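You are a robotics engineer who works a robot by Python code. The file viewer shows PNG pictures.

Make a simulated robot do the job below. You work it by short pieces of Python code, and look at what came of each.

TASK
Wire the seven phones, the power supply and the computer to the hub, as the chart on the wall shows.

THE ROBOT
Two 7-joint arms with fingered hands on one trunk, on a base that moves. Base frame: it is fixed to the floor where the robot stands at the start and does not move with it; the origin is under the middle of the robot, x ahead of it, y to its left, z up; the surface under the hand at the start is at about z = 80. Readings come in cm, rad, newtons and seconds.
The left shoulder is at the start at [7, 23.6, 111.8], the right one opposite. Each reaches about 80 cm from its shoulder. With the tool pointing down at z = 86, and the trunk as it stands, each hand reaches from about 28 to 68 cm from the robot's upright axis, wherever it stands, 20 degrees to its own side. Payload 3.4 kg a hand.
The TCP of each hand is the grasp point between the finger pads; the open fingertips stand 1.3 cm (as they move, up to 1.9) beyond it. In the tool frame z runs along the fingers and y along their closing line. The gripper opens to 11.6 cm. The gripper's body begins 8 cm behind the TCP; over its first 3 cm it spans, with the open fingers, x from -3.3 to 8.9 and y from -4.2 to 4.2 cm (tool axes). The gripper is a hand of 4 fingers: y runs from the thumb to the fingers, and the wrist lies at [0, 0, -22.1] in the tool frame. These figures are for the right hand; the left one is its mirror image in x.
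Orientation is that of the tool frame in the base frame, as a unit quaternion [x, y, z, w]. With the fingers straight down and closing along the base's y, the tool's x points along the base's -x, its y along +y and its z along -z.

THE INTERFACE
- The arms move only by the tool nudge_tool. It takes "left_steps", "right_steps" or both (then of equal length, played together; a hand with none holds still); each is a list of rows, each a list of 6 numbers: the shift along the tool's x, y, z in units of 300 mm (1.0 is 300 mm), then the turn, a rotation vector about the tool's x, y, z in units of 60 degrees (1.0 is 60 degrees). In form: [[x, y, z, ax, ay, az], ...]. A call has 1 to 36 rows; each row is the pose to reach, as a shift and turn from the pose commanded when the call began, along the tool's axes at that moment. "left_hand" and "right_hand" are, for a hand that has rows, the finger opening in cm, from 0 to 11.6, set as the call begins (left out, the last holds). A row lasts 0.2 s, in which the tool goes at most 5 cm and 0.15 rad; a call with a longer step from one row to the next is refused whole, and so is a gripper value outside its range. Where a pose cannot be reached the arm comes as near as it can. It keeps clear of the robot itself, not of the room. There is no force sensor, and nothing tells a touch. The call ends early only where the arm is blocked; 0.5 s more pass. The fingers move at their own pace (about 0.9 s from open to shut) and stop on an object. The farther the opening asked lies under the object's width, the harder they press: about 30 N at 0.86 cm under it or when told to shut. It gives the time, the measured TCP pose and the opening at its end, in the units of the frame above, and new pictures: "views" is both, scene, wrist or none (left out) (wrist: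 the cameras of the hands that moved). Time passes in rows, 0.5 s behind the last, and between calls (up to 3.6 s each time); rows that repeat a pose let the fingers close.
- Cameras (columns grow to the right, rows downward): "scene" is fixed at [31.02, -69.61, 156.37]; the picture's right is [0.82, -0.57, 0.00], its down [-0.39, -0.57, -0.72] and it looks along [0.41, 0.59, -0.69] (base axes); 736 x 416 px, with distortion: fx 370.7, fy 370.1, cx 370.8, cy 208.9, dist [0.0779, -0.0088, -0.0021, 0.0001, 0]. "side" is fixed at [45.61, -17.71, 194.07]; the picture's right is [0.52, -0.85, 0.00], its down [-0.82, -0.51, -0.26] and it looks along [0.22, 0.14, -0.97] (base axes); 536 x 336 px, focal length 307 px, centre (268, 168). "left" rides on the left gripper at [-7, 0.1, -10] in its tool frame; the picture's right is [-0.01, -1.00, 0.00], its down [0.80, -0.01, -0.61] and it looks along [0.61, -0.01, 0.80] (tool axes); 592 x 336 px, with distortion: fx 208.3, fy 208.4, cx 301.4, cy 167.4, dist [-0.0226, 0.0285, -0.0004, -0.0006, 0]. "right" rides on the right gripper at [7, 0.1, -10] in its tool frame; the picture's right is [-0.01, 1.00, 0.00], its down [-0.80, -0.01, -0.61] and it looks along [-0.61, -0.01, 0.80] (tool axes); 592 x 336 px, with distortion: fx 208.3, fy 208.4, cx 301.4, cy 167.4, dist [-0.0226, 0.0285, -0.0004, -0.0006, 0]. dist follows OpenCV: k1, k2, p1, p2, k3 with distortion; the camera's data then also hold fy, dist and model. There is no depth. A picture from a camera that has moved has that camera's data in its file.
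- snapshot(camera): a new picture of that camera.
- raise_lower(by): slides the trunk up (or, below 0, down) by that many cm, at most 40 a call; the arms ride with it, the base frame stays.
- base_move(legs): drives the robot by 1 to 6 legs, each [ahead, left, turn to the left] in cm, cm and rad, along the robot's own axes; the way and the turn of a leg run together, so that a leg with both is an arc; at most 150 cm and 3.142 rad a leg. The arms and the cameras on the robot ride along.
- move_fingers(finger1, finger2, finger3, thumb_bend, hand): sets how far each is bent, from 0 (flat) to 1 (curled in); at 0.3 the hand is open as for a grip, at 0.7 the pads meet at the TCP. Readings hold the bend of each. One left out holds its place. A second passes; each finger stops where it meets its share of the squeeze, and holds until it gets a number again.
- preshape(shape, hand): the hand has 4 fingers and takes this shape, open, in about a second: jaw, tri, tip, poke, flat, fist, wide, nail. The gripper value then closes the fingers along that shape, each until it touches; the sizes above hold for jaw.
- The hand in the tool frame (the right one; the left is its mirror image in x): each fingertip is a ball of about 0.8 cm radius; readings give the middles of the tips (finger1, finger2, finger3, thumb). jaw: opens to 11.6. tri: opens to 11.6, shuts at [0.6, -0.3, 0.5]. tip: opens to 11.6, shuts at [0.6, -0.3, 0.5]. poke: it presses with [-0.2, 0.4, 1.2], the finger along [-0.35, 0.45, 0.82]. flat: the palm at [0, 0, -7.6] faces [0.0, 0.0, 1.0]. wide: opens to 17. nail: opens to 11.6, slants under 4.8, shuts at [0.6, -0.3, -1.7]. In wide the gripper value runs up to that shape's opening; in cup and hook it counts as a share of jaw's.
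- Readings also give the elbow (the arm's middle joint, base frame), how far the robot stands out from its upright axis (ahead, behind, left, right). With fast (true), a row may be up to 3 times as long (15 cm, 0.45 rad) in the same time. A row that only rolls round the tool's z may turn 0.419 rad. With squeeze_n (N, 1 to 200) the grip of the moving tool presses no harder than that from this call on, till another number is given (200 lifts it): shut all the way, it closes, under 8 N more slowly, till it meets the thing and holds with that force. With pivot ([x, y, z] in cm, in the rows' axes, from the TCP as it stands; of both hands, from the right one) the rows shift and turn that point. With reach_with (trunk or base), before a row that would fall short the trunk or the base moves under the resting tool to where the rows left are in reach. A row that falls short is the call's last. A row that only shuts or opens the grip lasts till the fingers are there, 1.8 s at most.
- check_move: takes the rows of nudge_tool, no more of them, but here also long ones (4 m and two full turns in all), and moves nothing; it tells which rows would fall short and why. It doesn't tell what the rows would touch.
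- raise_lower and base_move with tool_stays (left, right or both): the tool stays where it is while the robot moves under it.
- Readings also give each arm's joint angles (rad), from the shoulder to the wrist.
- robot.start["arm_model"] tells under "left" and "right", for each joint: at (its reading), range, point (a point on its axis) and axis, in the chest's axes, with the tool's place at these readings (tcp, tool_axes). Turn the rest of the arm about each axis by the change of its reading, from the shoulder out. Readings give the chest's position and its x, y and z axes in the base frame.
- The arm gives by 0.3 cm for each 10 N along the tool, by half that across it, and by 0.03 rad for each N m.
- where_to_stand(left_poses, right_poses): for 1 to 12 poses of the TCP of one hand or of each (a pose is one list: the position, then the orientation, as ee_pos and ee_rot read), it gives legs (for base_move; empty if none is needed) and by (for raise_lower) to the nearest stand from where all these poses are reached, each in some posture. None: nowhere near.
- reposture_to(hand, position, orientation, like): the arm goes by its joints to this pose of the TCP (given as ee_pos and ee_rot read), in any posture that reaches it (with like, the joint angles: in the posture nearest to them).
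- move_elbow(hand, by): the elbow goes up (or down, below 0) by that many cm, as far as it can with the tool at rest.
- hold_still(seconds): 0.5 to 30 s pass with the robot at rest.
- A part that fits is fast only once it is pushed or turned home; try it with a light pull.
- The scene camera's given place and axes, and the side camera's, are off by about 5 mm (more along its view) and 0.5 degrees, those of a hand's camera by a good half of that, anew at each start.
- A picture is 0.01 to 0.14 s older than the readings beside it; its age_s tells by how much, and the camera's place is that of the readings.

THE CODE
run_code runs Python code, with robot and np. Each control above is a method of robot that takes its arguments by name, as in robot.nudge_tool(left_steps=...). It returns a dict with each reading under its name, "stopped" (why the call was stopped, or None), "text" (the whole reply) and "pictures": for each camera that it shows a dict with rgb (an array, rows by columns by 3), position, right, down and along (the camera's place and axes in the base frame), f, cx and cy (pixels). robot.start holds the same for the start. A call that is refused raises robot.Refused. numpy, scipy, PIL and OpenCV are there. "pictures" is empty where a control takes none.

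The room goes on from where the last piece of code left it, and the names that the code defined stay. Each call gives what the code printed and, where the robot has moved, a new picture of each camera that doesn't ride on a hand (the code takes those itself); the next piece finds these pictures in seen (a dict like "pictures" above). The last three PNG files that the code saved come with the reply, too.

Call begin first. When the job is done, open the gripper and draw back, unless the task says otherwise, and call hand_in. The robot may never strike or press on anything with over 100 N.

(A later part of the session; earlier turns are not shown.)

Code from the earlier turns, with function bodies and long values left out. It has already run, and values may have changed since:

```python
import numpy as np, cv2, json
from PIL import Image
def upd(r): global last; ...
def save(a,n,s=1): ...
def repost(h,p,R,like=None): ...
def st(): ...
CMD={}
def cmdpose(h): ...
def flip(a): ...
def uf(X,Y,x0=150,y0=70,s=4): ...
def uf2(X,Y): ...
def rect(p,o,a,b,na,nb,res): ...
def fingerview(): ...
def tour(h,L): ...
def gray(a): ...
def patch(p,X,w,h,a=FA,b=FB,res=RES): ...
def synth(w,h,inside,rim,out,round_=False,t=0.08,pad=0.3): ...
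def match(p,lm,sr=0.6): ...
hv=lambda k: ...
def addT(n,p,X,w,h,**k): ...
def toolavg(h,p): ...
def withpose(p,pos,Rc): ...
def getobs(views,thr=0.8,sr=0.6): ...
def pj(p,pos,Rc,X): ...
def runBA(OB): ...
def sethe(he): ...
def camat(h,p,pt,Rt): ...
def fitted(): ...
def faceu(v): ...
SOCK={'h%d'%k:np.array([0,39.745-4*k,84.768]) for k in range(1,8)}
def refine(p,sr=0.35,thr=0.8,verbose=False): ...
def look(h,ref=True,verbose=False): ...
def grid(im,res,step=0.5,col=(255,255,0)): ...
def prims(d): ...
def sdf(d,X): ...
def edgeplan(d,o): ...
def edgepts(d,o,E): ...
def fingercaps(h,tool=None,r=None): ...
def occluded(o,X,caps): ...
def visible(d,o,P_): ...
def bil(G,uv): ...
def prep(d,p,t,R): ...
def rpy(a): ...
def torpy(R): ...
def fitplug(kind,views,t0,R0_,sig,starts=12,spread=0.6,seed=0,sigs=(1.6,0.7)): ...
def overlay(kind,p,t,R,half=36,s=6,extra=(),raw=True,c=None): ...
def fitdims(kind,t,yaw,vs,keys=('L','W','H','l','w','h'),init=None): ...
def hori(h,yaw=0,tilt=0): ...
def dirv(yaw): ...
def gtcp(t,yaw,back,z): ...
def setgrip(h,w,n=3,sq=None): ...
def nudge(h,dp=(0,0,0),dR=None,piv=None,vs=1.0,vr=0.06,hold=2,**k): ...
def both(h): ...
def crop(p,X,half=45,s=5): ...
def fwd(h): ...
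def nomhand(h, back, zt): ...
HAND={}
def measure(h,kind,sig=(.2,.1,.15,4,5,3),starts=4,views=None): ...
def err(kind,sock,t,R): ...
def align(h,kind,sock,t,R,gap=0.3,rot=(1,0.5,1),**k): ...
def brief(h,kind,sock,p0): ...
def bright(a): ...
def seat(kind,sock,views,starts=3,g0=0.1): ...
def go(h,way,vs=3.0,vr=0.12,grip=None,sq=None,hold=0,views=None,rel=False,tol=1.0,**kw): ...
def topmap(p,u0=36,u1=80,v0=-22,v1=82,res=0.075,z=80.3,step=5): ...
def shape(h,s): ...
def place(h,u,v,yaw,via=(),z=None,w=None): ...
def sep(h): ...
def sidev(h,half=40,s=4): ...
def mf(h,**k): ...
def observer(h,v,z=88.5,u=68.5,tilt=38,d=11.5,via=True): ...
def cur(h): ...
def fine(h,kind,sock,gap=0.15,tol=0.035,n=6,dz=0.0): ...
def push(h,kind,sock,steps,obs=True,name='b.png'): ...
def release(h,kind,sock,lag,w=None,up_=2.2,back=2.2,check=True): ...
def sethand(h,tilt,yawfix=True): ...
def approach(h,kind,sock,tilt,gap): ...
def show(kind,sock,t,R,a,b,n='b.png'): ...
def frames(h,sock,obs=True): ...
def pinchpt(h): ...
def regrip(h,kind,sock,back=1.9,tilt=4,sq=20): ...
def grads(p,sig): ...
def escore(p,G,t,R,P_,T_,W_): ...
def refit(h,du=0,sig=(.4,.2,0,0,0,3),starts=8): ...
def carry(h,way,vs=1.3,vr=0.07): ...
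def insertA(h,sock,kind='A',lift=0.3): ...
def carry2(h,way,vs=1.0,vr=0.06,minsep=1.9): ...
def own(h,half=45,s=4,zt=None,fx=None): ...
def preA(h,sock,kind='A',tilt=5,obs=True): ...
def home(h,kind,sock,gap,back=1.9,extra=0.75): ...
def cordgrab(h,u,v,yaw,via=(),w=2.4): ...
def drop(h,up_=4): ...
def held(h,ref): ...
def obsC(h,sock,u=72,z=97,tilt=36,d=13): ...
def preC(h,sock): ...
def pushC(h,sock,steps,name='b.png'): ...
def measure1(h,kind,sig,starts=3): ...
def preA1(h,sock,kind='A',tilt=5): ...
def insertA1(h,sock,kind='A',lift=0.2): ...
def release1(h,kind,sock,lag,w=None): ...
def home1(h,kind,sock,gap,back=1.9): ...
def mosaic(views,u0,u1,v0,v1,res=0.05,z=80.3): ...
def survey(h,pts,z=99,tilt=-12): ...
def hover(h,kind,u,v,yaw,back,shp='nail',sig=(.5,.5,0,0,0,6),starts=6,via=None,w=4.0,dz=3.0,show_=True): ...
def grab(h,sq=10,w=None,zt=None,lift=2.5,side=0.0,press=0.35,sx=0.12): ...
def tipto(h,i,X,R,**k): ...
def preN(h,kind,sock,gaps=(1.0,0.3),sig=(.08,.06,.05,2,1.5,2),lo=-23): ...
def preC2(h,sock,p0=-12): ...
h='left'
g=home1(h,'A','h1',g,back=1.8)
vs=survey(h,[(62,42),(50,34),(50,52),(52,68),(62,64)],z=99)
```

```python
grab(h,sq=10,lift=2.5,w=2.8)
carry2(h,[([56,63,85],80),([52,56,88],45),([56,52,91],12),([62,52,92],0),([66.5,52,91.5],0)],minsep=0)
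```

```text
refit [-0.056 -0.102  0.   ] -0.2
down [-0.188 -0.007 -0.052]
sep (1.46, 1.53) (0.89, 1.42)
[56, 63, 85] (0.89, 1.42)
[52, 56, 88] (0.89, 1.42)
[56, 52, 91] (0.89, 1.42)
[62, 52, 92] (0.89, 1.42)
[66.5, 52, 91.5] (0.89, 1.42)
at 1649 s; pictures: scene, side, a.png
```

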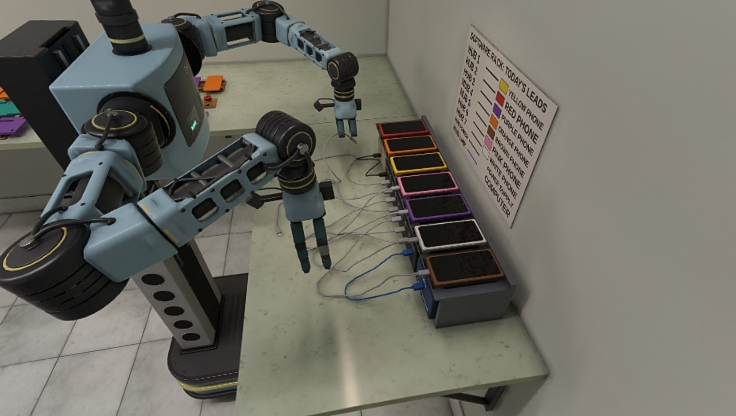

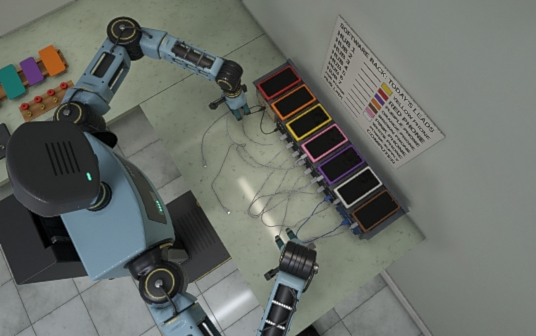

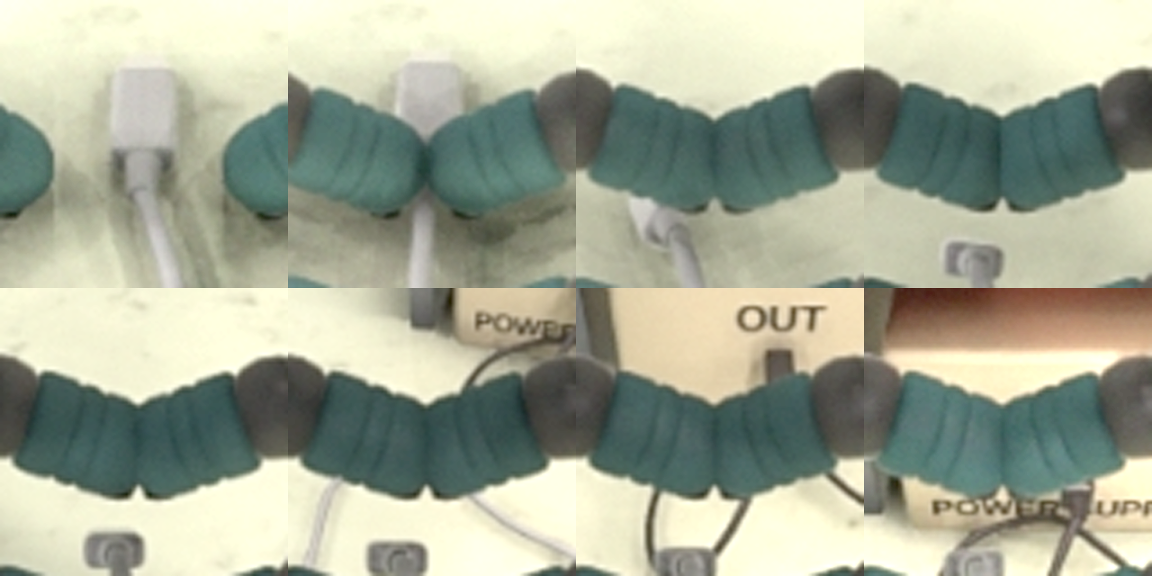

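```python
ims=[]
for p,y in(([58,57,91],30),([58,65,88],70),([60,68,84.5],75),([59.5,66.5,82.3],75),([59,64.5,80.3],75),([58.7,63.5,79.4],75)):
    go(h,(p,hori(h,y)),vs=1.0 if p[2]>85 else 0.5,vr=0.08,hold=1);ims.append(own(h,60,2.5))
setgrip(h,2.4,5);nudge(h,[0,0,4],vs=1.2);nudge(h,[0,0,1.5],grip=6)
save(np.hstack(ims[1:]),'b.png');a=look(h);save(topmap(a,52,68,56,74,0.025,step=1,z=80.4),'a.png')
```

```text
at 1668 s; pictures: scene, side, b.png, a.png
```

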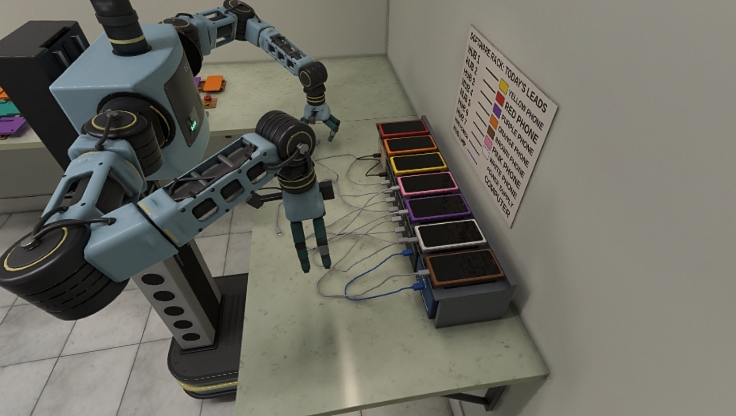

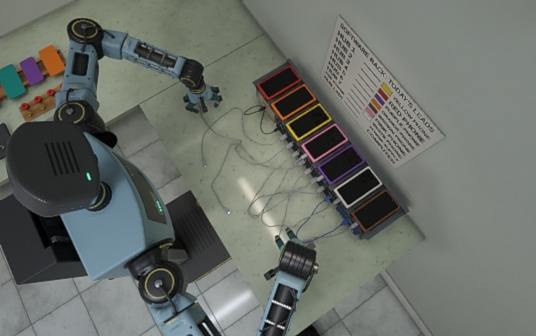

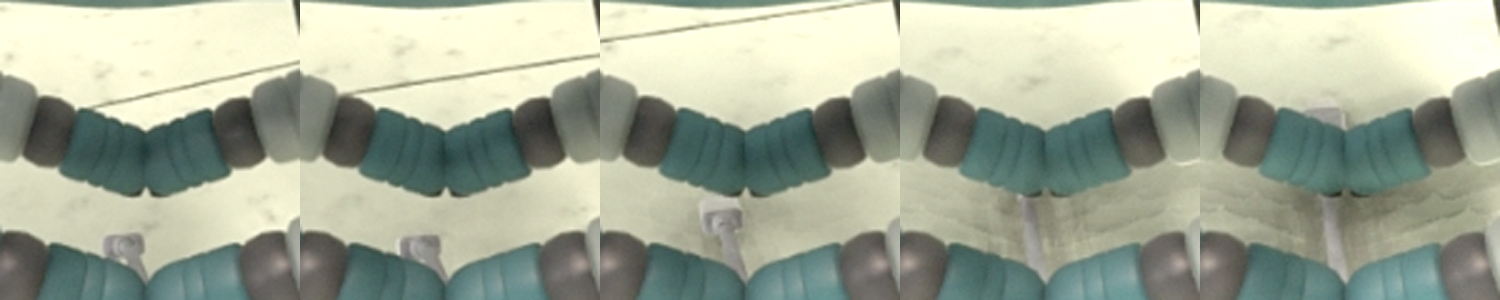

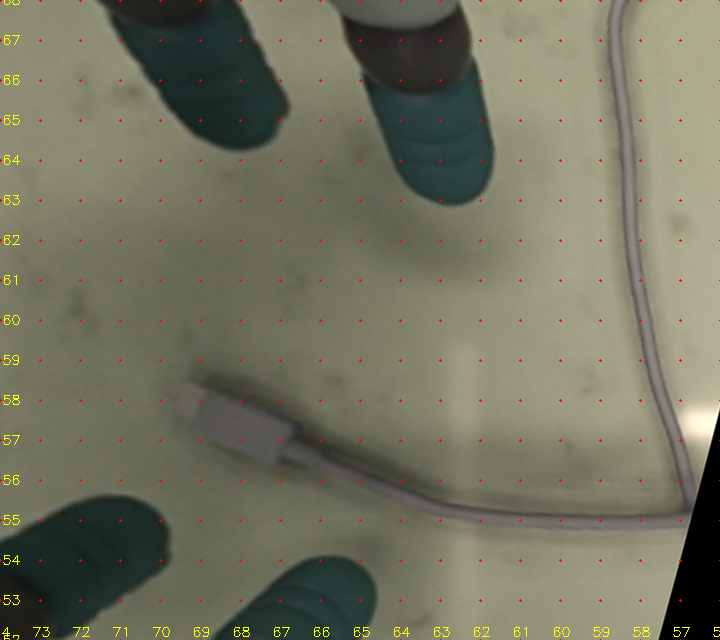

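```python
hover(h,'C',57.75,68.9,65,2.95,w=3.0)
i=np.array(Image.open('a.png'));save(i,'b.png')
grab(h,sq=10,lift=2.5,w=2.0,press=0.5)
```

```text
found [57.884 68.787 80.295] 64.7 scores [90, 91, 94, 91, 76] n 0
refit [0.023 0.03  0.   ] -0.3
down [ 0.095 -0.046 -0.135]
sep (1.36, 1.32) (1.25, 1.42)
at 1676 s; pictures: scene, side, b.png, a.png
```

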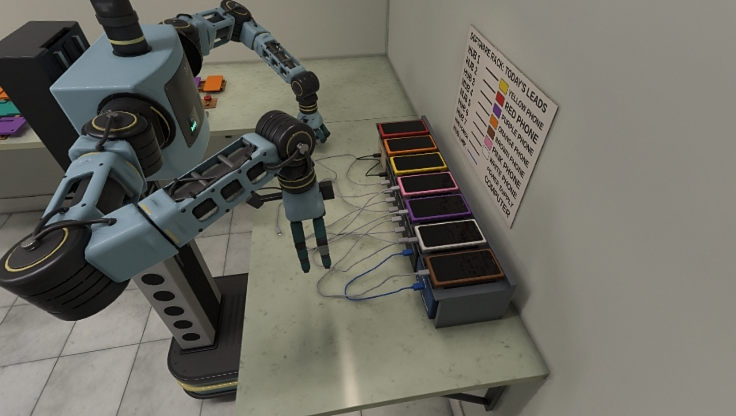

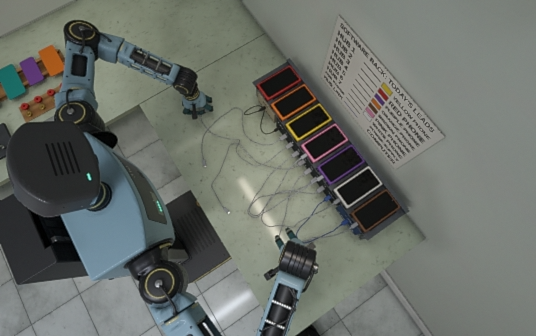

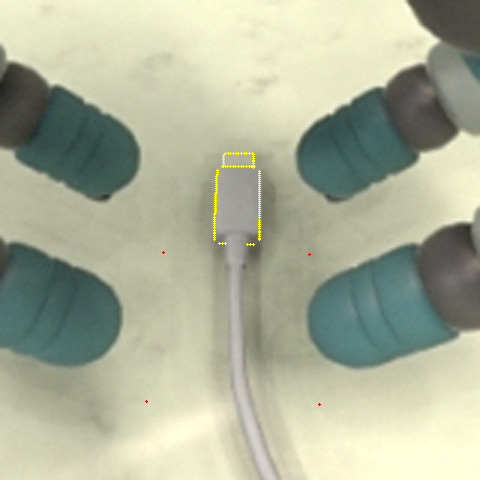

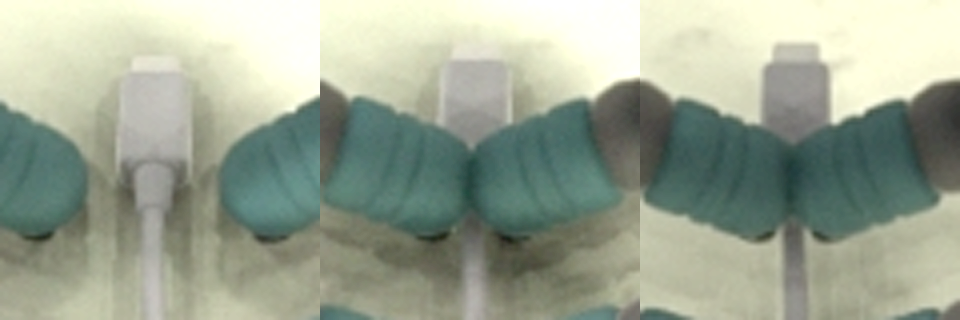

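```python
ok=carry2(h,[([53,58,86],40),([56,53,91],12),([62,52,92],0),([66.5,52,91.5],0)],minsep=1.05)
if ok:
    i=np.array(Image.open('a.png'));save(i,'b.png')
    go('right',([60,18,105],hori('right',50,20)),vs=3,vr=0.14)
    obsC(h,'red',z=97.5,d=14)
    preC2(h,'red',p0=-8)
```

```text
[53, 58, 86] (1.25, 1.42)
[56, 53, 91] (1.25, 1.42)
[62, 52, 92] (1.25, 1.42)
[66.5, 52, 91.5] (1.25, 1.42)
plug [71.319 52.262 92.878] rpy [-1.189 -7.513  0.837] inhand [4.924 0.033 1.423] [-1.194 -7.606  0.801] score 271 n 4 3
plug [74.958 51.976 92.663] rpy [-2.486 -0.839 -0.426] inhand [4.968 0.046 1.389] [-3.464 -8.579  0.495] score 316 n 6 3
at 1691 s; pictures: scene, side, b.png, a.png
```

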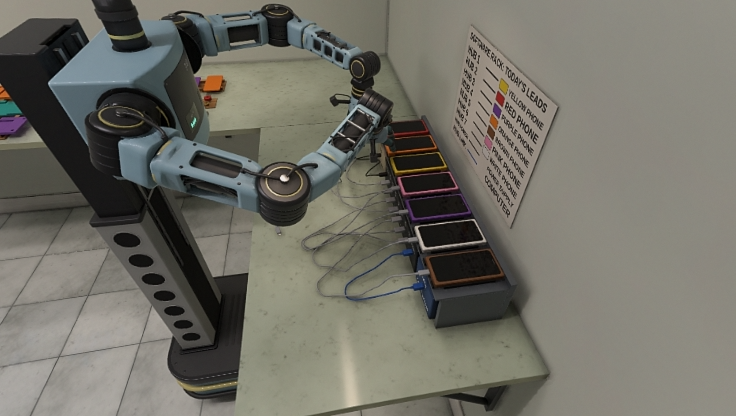

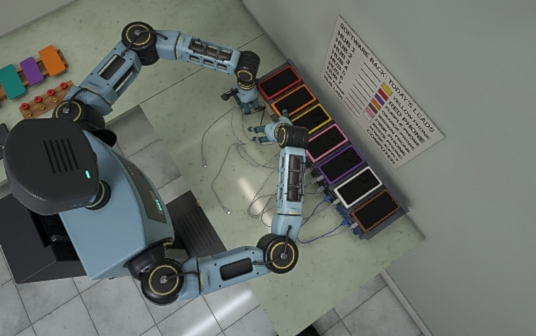

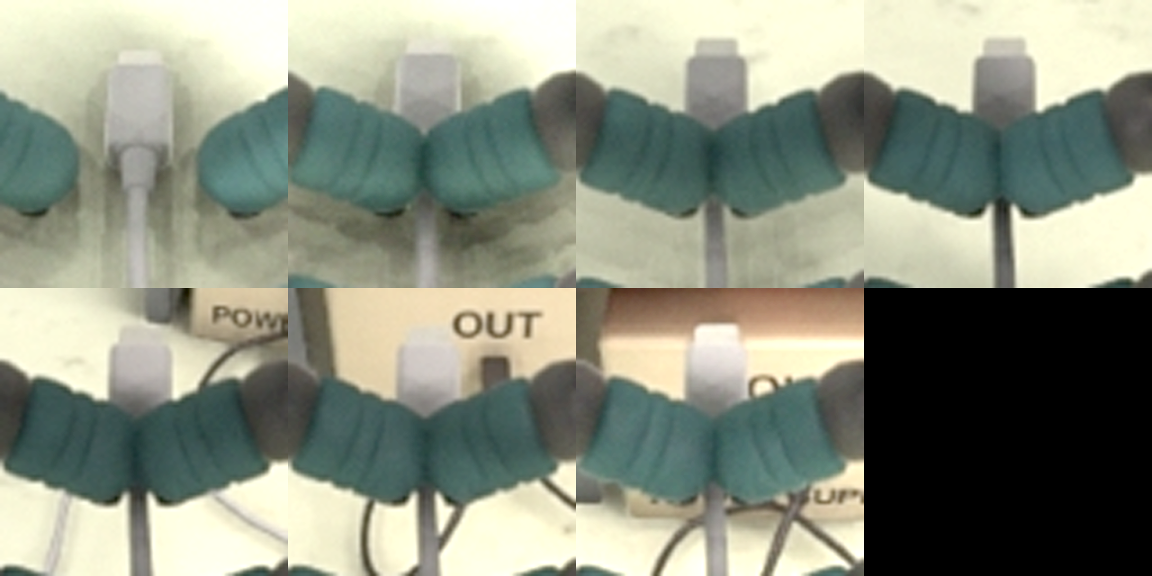

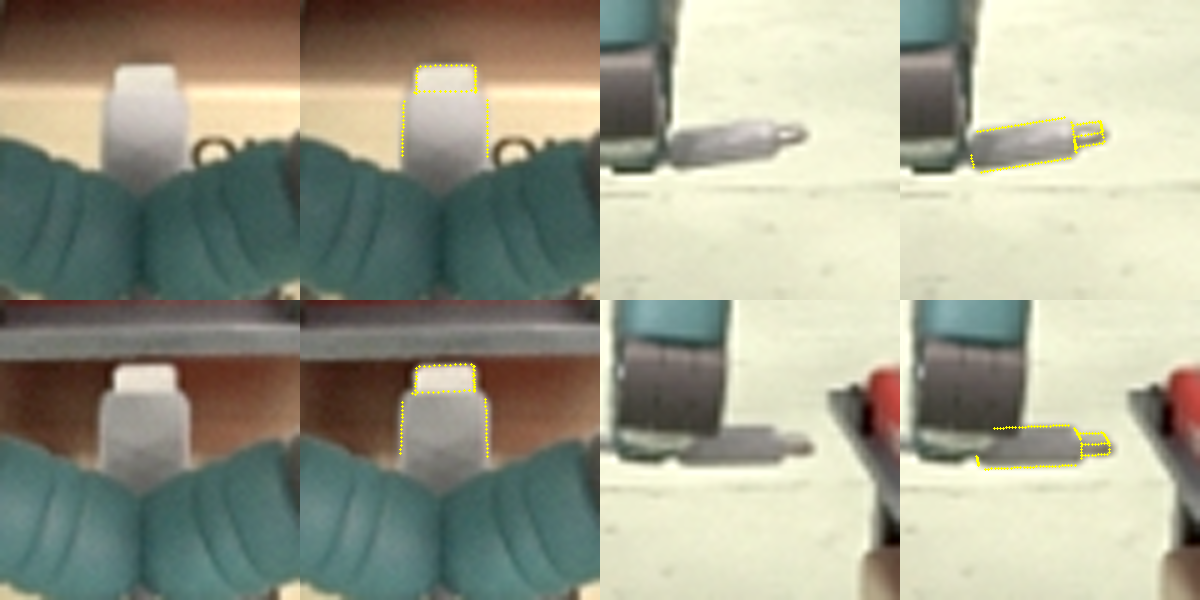

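```python
def setroll(h,r):
    F=fwd(h);a_=torpy(F.T@HAND[h][1]);HAND[h]=(HAND[h][0],F@rpy([r,a_[1],a_[2]]))
setroll(h,-0.5)
preN(h,'C','red',gaps=(0.8,0.3),sig=(.06,.05,.05,0.5,1.2,1.5))
```

```text
plug [75.943 51.928 92.625] rpy [-0.339 -0.247  0.389] inhand [4.88  0.046 1.469] [-0.656 -8.838  0.583] score 258 n 2 3
plug [76.572 52.023 92.793] rpy [-0.477  0.021 -0.02 ] inhand [4.888 0.037 1.46 ] [-0.725 -8.624  0.097] score 265 n 3 3
[-0.325  0.027  0.108]
at 1692 s; pictures: scene, side, b.png
```

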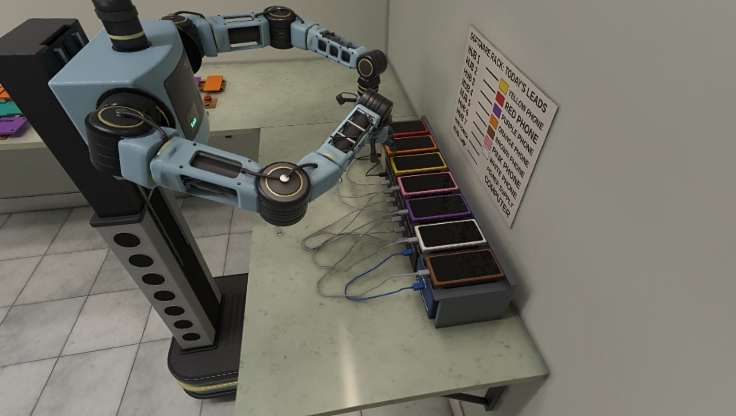

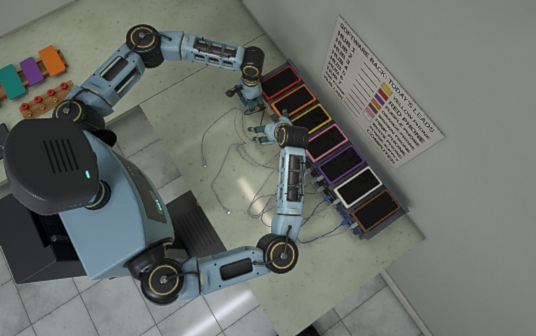

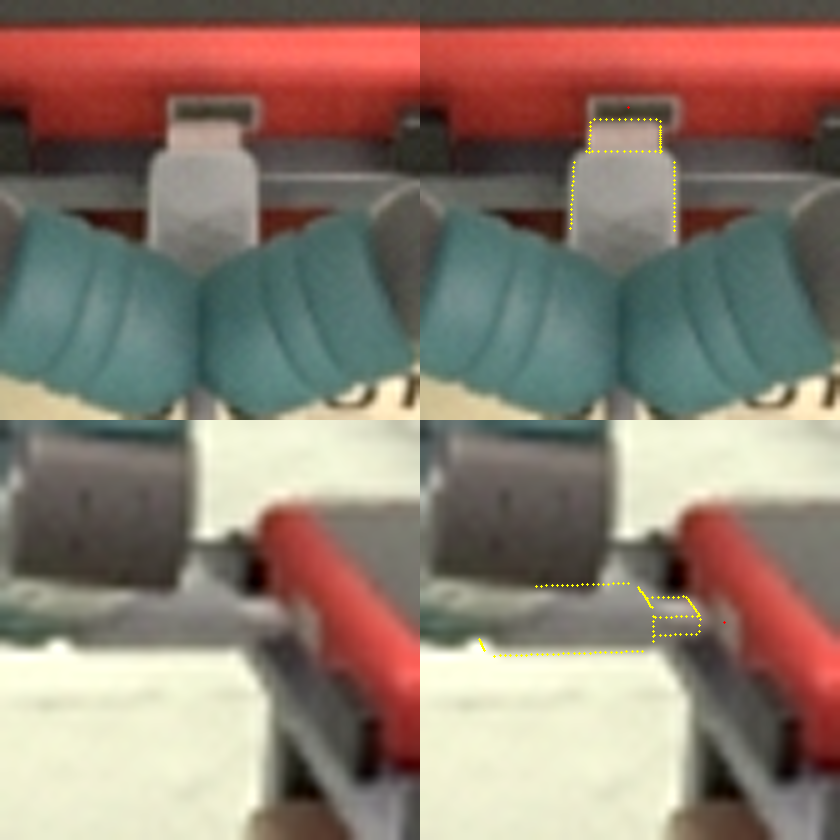

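```python
pushC(h,'red',[[0.12,-0.1,-0.11],0.2])
```

```text
gap(no slip) 0.92 lag -0.03 [0.032 0.002] 3
gap(no slip) 0.74 lag -0.01 [-0.015  0.01 ] 3
at 1694 s; pictures: scene, side, b.png
```

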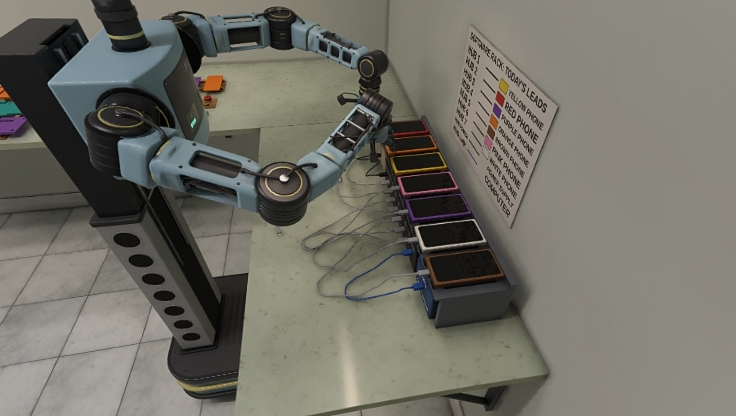

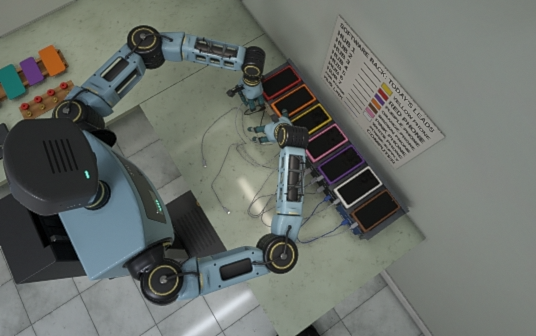

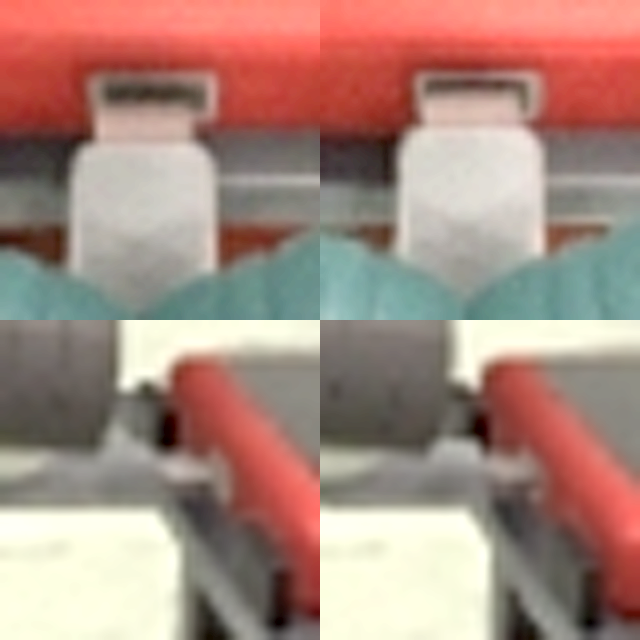

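```python
pushC(h,'red',[[0.12,-0.06,-0.02],0.25,0.3,0.3,0.3])
```

```text
gap(no slip) 0.68 lag 0.06 [-0.042  0.04 ] 3
gap(no slip) 0.54 lag 0.17 [-0.041 -0.02 ] 3
gap(no slip) 0.38 lag 0.32 [-0.022 -0.009] 3
gap(no slip) -0.02 lag 0.22 [-0.121 -0.1  ] 4
gap(no slip) -0.09 lag 0.45 [-0.082 -0.099] 4
at 1699 s; pictures: scene, side, b.png
```

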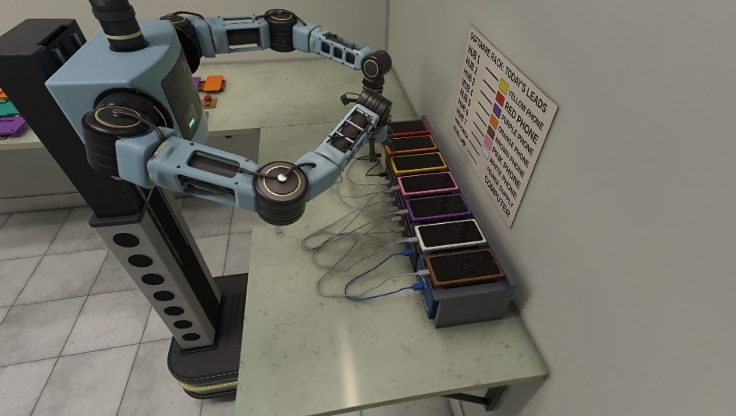

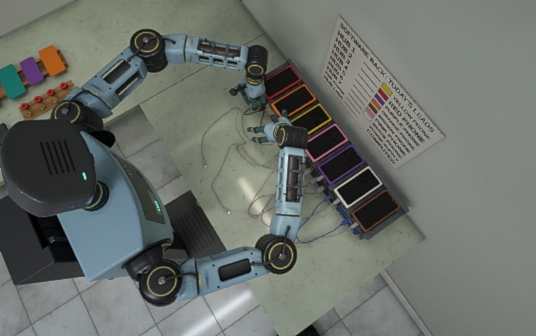

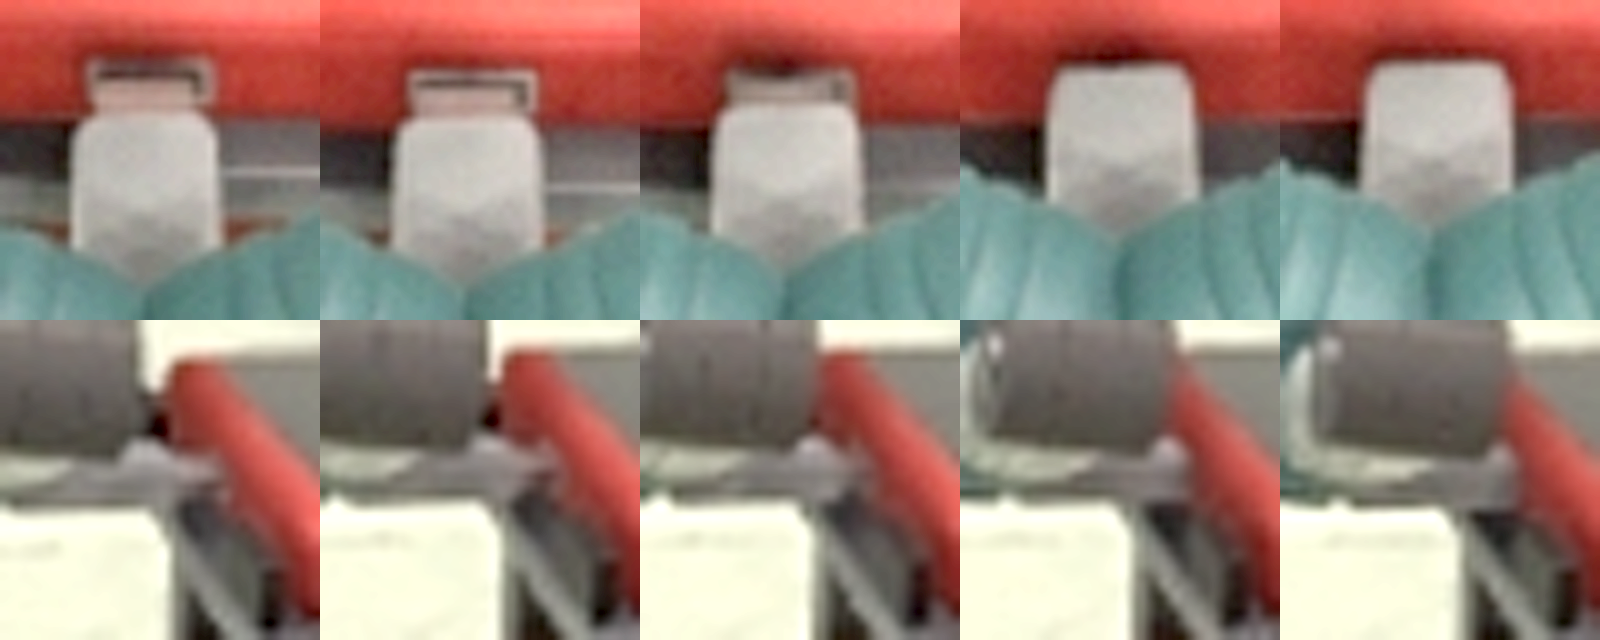

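```python
nudge(h,[0.15,0,0],vs=0.15,tol=2)
release(h,'C','red',0.55,w=2.2,back=1.0)
```

```text
red gap -0.05 [-0.026  0.012] [-0.505 -1.965 -0.419] 263
at 1705 s; pictures: scene, side, b.png
```

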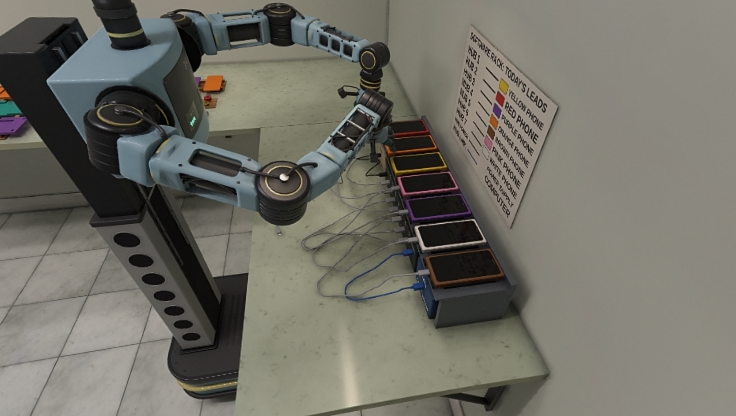

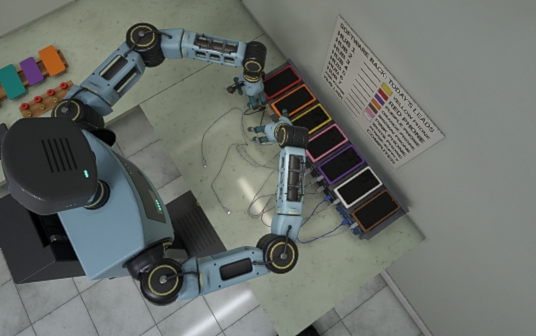

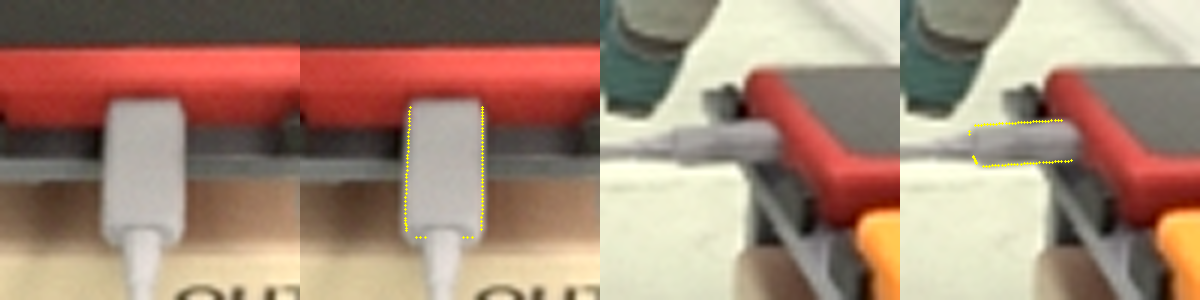

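```python
go('right',[([66,30,103],hori('right',70,25)),([55,0,104],hori('right',0,5))],vs=2.5)
go(h,[([67,52,101],hori(h,0,-10))],vs=2)
vs=survey(h,[(62,50),(60,38),(49,34),(50,52)],z=101)
save(mosaic(vs,36,80,14,72,0.05),'a.png')
```

```text
at 1720 s; pictures: scene, side, a.png
```

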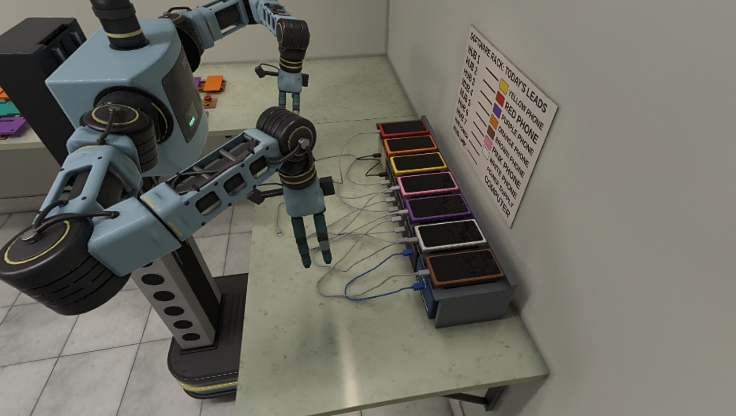

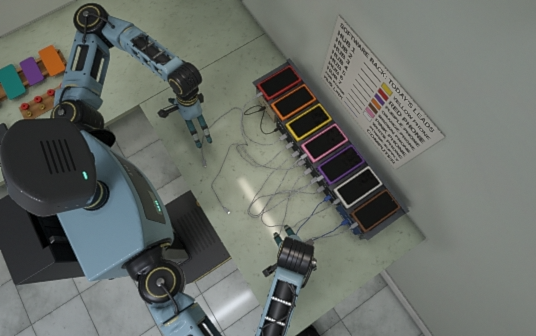

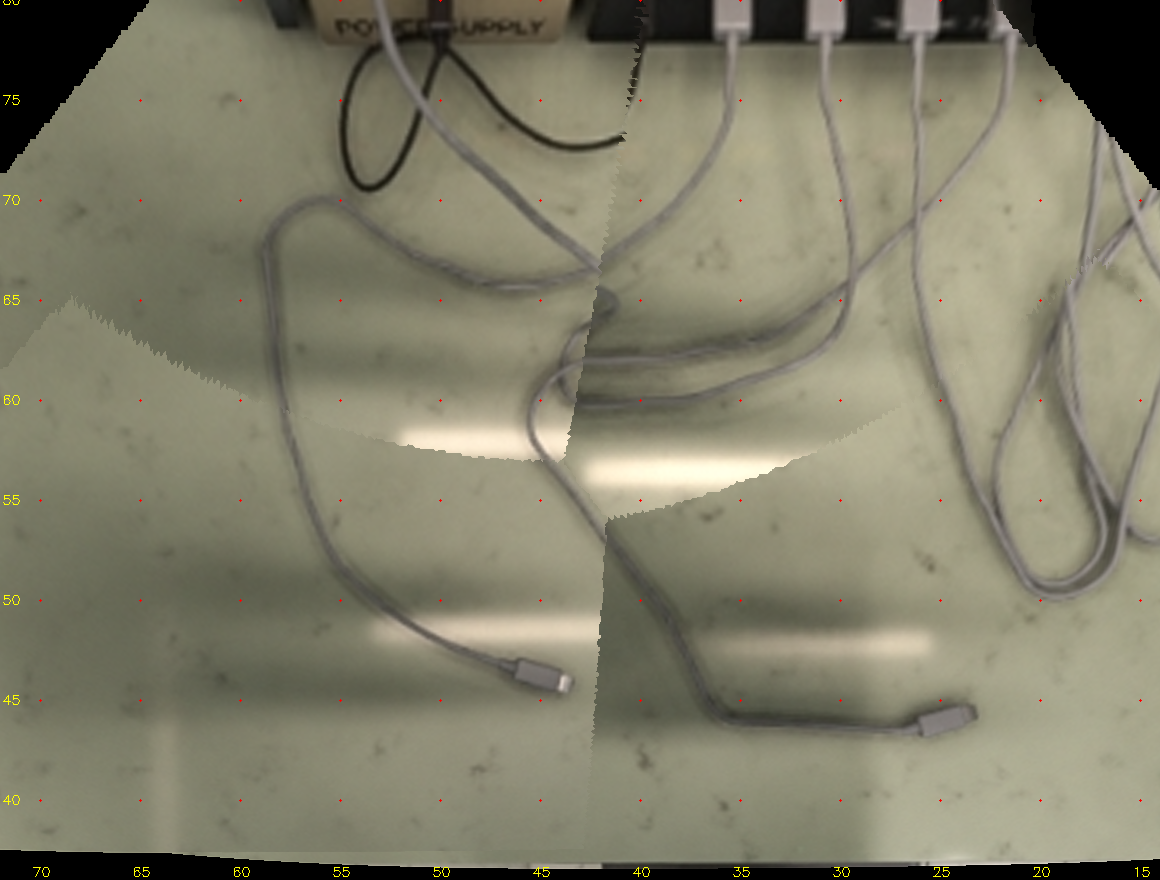

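```python
go('left',[([56,70,104],hori('left',-20,5))]);shape('left','jaw')
h='right'
hover(h,'C',44.2,23.9,-76,2.95,w=3.4,via=[([50,18,98],hori(h,-50)),([45,27,90],hori(h,-76))])
```

```text
found [44.241 23.871 80.295] -74.7 scores [104, 105, 147, 143, 93] n 2
at 1729 s; pictures: scene, side, a.png
```

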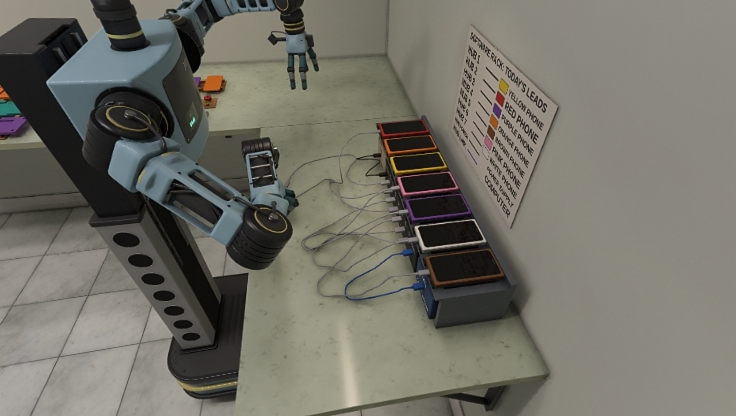

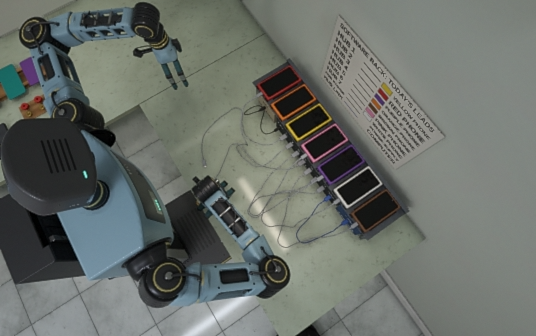

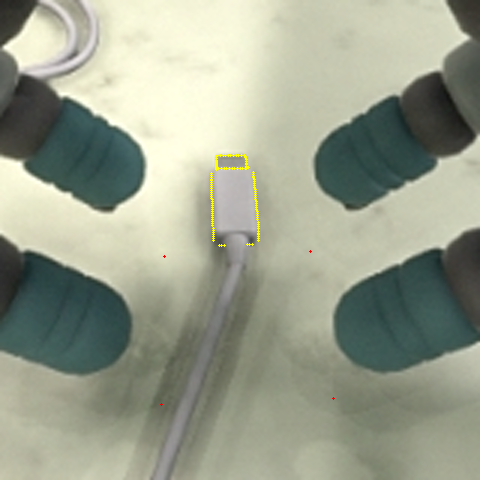

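```python
grab(h,sq=10,lift=2.5,w=2.7,press=0.5)
```

```text
refit [-0.039  0.001  0.   ] -0.1
down [-0.077 -0.083 -0.102]
sep (1.39, 1.14) (1.25, 1.28)
at 1735 s; pictures: scene, side, a.png
```

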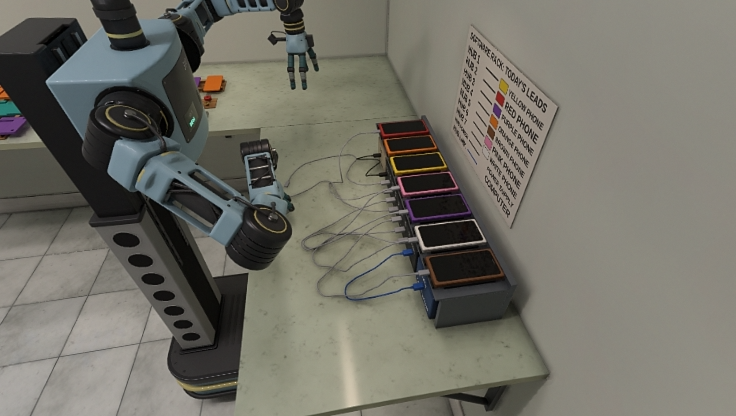

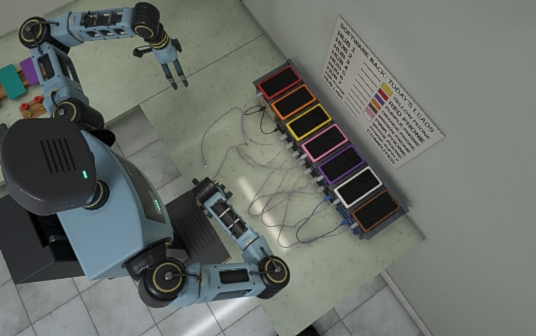

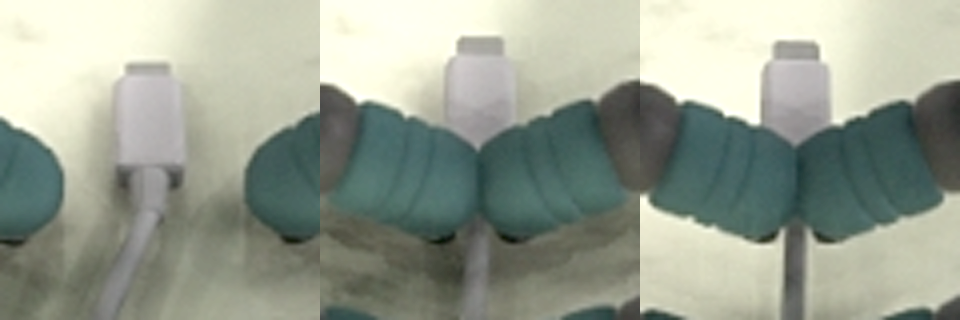

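```python
ok=carry2(h,[([48,30,86],-45),([54,34,90],-10),([60,39,92.3],0),([66.5,42.58,91.7],0)],minsep=1.05)
if ok:
    i=np.array(Image.open('a.png'));save(i,'b.png')
    go('left',([62,72,104],hori('left',-50,20)),vs=3,vr=0.14,grip=11.6)
    obsC(h,'orange',z=97.5,d=14)
    preC2(h,'orange',p0=-8)
```

```text
[48, 30, 86] (1.25, 1.28)
[54, 34, 90] (1.25, 1.28)
[60, 39, 92.3] (1.25, 1.28)
[66.5, 42.58, 91.7] (1.25, 1.28)
plug [71.317 42.575 93.312] rpy [ 0.648 -9.472 -2.175] inhand [ 4.932 -0.086  1.479] [ 0.796 -9.541 -2.378] score 306 n 4 0
plug [75.052 42.635 92.702] rpy [0.027 2.042 1.443] inhand [ 4.813 -0.046  1.552] [ 0.556 -7.611 -1.255] score 263 n 3 0
at 1752 s; pictures: scene, side, b.png, a.png
```

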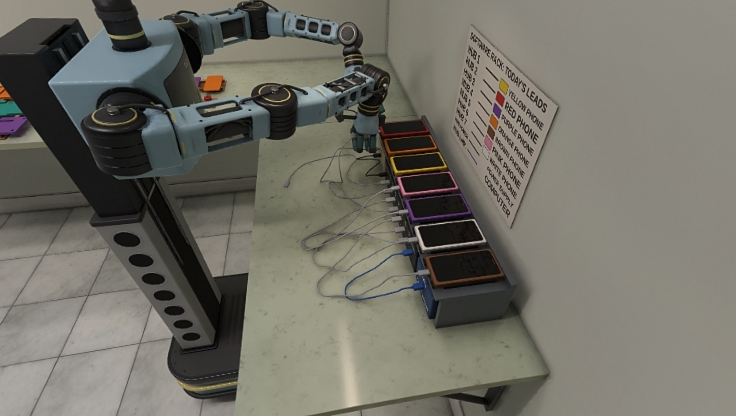

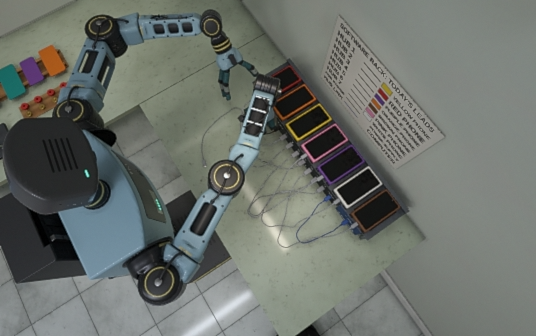

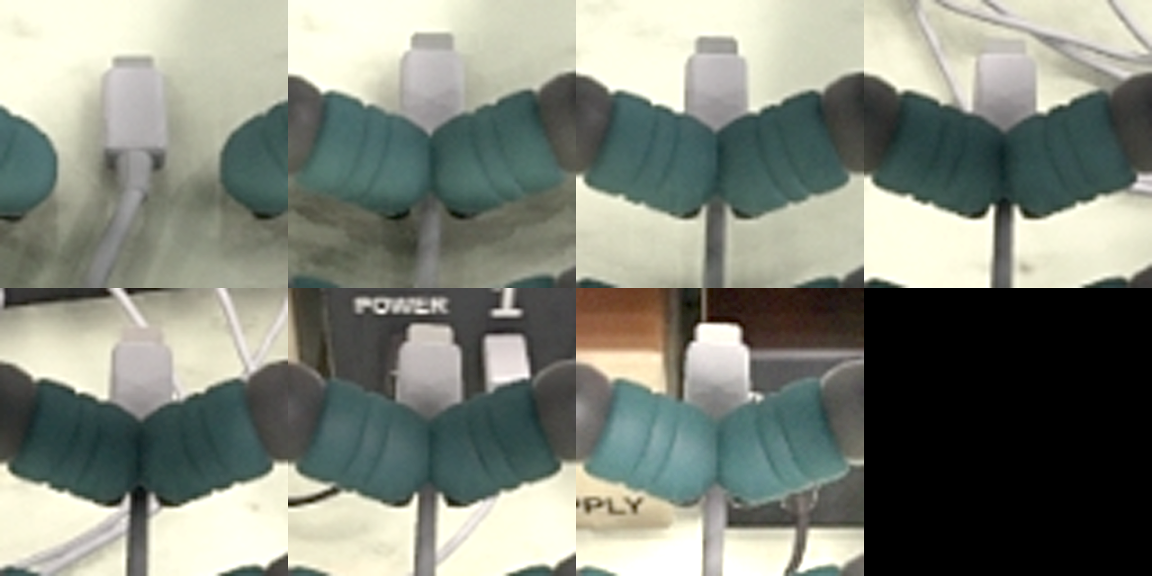

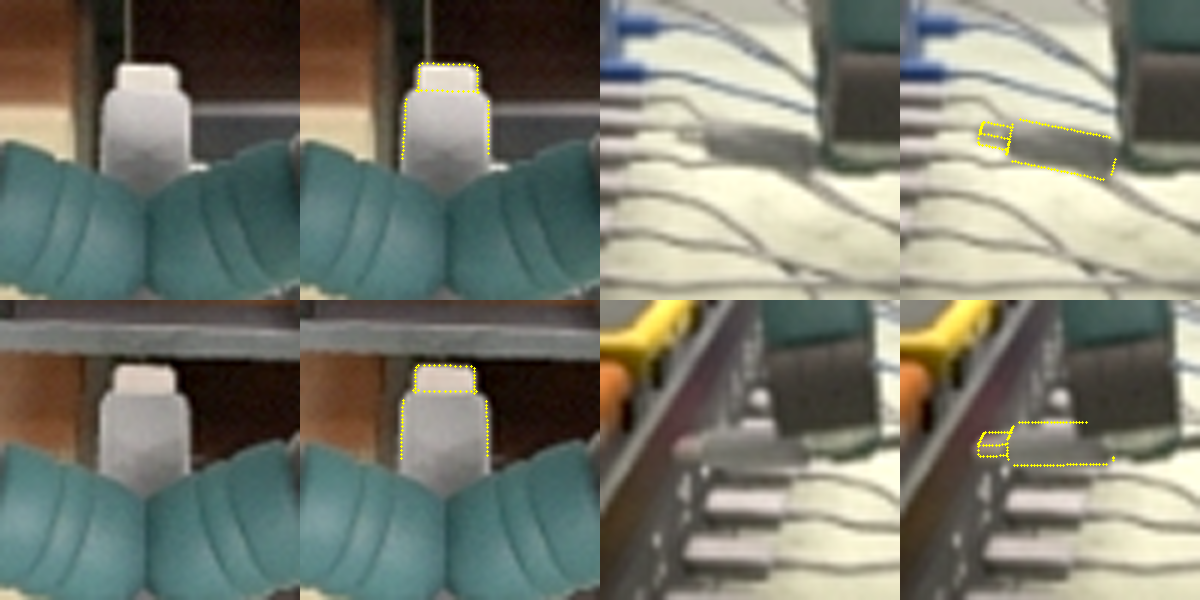

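```python
F=fwd(h);HAND[h]=(F@np.array([4.9,-0.05,1.46]),F@rpy([0.4,-8.8,-1.4]))
preN(h,'C','orange',gaps=(0.8,0.3),sig=(.04,.05,.03,0.5,0.7,1.2))
```

```text
plug [75.45 42.52 92.72] rpy [0.151 0.262 1.088] inhand [ 4.872 -0.046  1.499] [ 0.4   -8.659 -1.014] score 256 n 5 0
Traceback (most recent call last):
  File "code126", line 4, in preN
    approach(h,kind,sock,float(np.clip(tilt,lo,12)),g)
    ~~~~~~~~^^^^^^^^^^^^^^^^^^^^^^^^^^^^^^^^^^^^^^^^^^
  File "code54", line 10, in approach
    nudge(h,p2-pt,R2@Rt.T,vs=0.8,vr=0.04)
    ~~~~~^^^^^^^^^^^^^^^^^^^^^^^^^^^^^^^^
  File "code23", line 9, in nudge
    return go(h,(p2,R2),vs=vs,vr=vr,hold=hold,rel=True,**k)
  File "code33", line 15, in go
    raise RuntimeError('%s off by %.2f cm %.3f rad; %s'%(h,e,er,[l for l in r['text'].split('\n') if 'short' in l or 'block' in l or h+'_joint' in l]))
RuntimeError: right off by 1.60 cm 0.026 rad; ['right_joint angles: [1.429, -0.387, -1.478, 0.361, 1.48, -1.614, -0.866]', 'right hand out of reach, approached as far as the arm can: row 1 (row 1: joint 2 at its end (1 is at the shoulder); short by 0.5 cm and 0.0 rad)']
at 1754 s; pictures: scene, side
```

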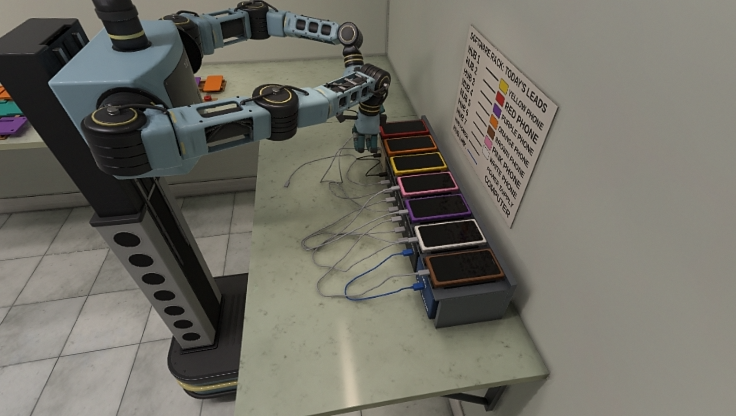

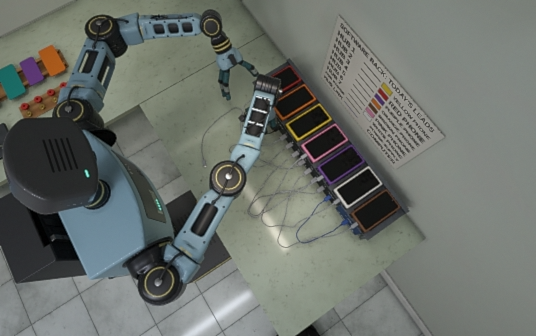

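```python
CMD.clear();nudge(h,[-4,0,0.5],vs=1.0);nudge('left',[-3,2,3],vs=1.5)
r=upd(robot.base_move(legs=[[0,6,0]],tool_stays='both'));CMD.clear();print(r['stopped']);st();print(sep(h))
go('left',([72,SOCK['orange'][1]+14,97.5],hori('left',-86,36)),hold=2)
preN(h,'C','orange',gaps=(2.0,0.8,0.3),sig=(.04,.05,.03,0.5,0.7,1.2));st()
```

```text
None
left [ 68.856  58.194 100.53 ] rpy [ 0.338 36.112 94.028] q [1.459, 1.054, -1.487, 1.676, 2.026, -1.18, -2.555] w 11.58
right [66.343 42.131 92.53 ] rpy [-0.371  8.705  2.046] q [1.433, 0.105, -1.569, 1.183, 1.574, -1.585, -0.534] w 0.0
chest [ 18.731  40.92  120.66 ] t 1758.9
(1.25, 1.17)
plug [74.851 42.697 92.621] rpy [-0.061 -0.56   0.286] inhand [ 4.903 -0.022  1.534] [ 0.396 -9.457 -1.331] score 258 n 3 0
plug [76.178 42.507 92.871] rpy [-0.131 -0.55   0.269] inhand [ 4.882 -0.02   1.567] [ 0.362 -9.506 -1.14 ] score 254 n 4 0
plug [76.628 42.613 92.665] rpy [-0.048 -0.562  0.179] inhand [ 4.914 -0.014  1.598] [  0.385 -10.241  -1.228] score 214 n 4 0
[-0.306  0.035 -0.014]
left [72.053 56.721 97.52 ] rpy [-0.118 35.836 94.079] q [1.408, 0.925, -1.496, 1.522, 1.997, -1.141, -2.599] w 11.58
right [71.613 42.502 91.82 ] rpy [-0.292  9.788  1.44 ] q [1.428, -0.112, -1.552, 0.693, 1.566, -1.606, -0.798] w 0.0
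chest [ 18.757  40.91  120.66 ] t 1763.9
at 1764 s; pictures: scene, side, b.png
```

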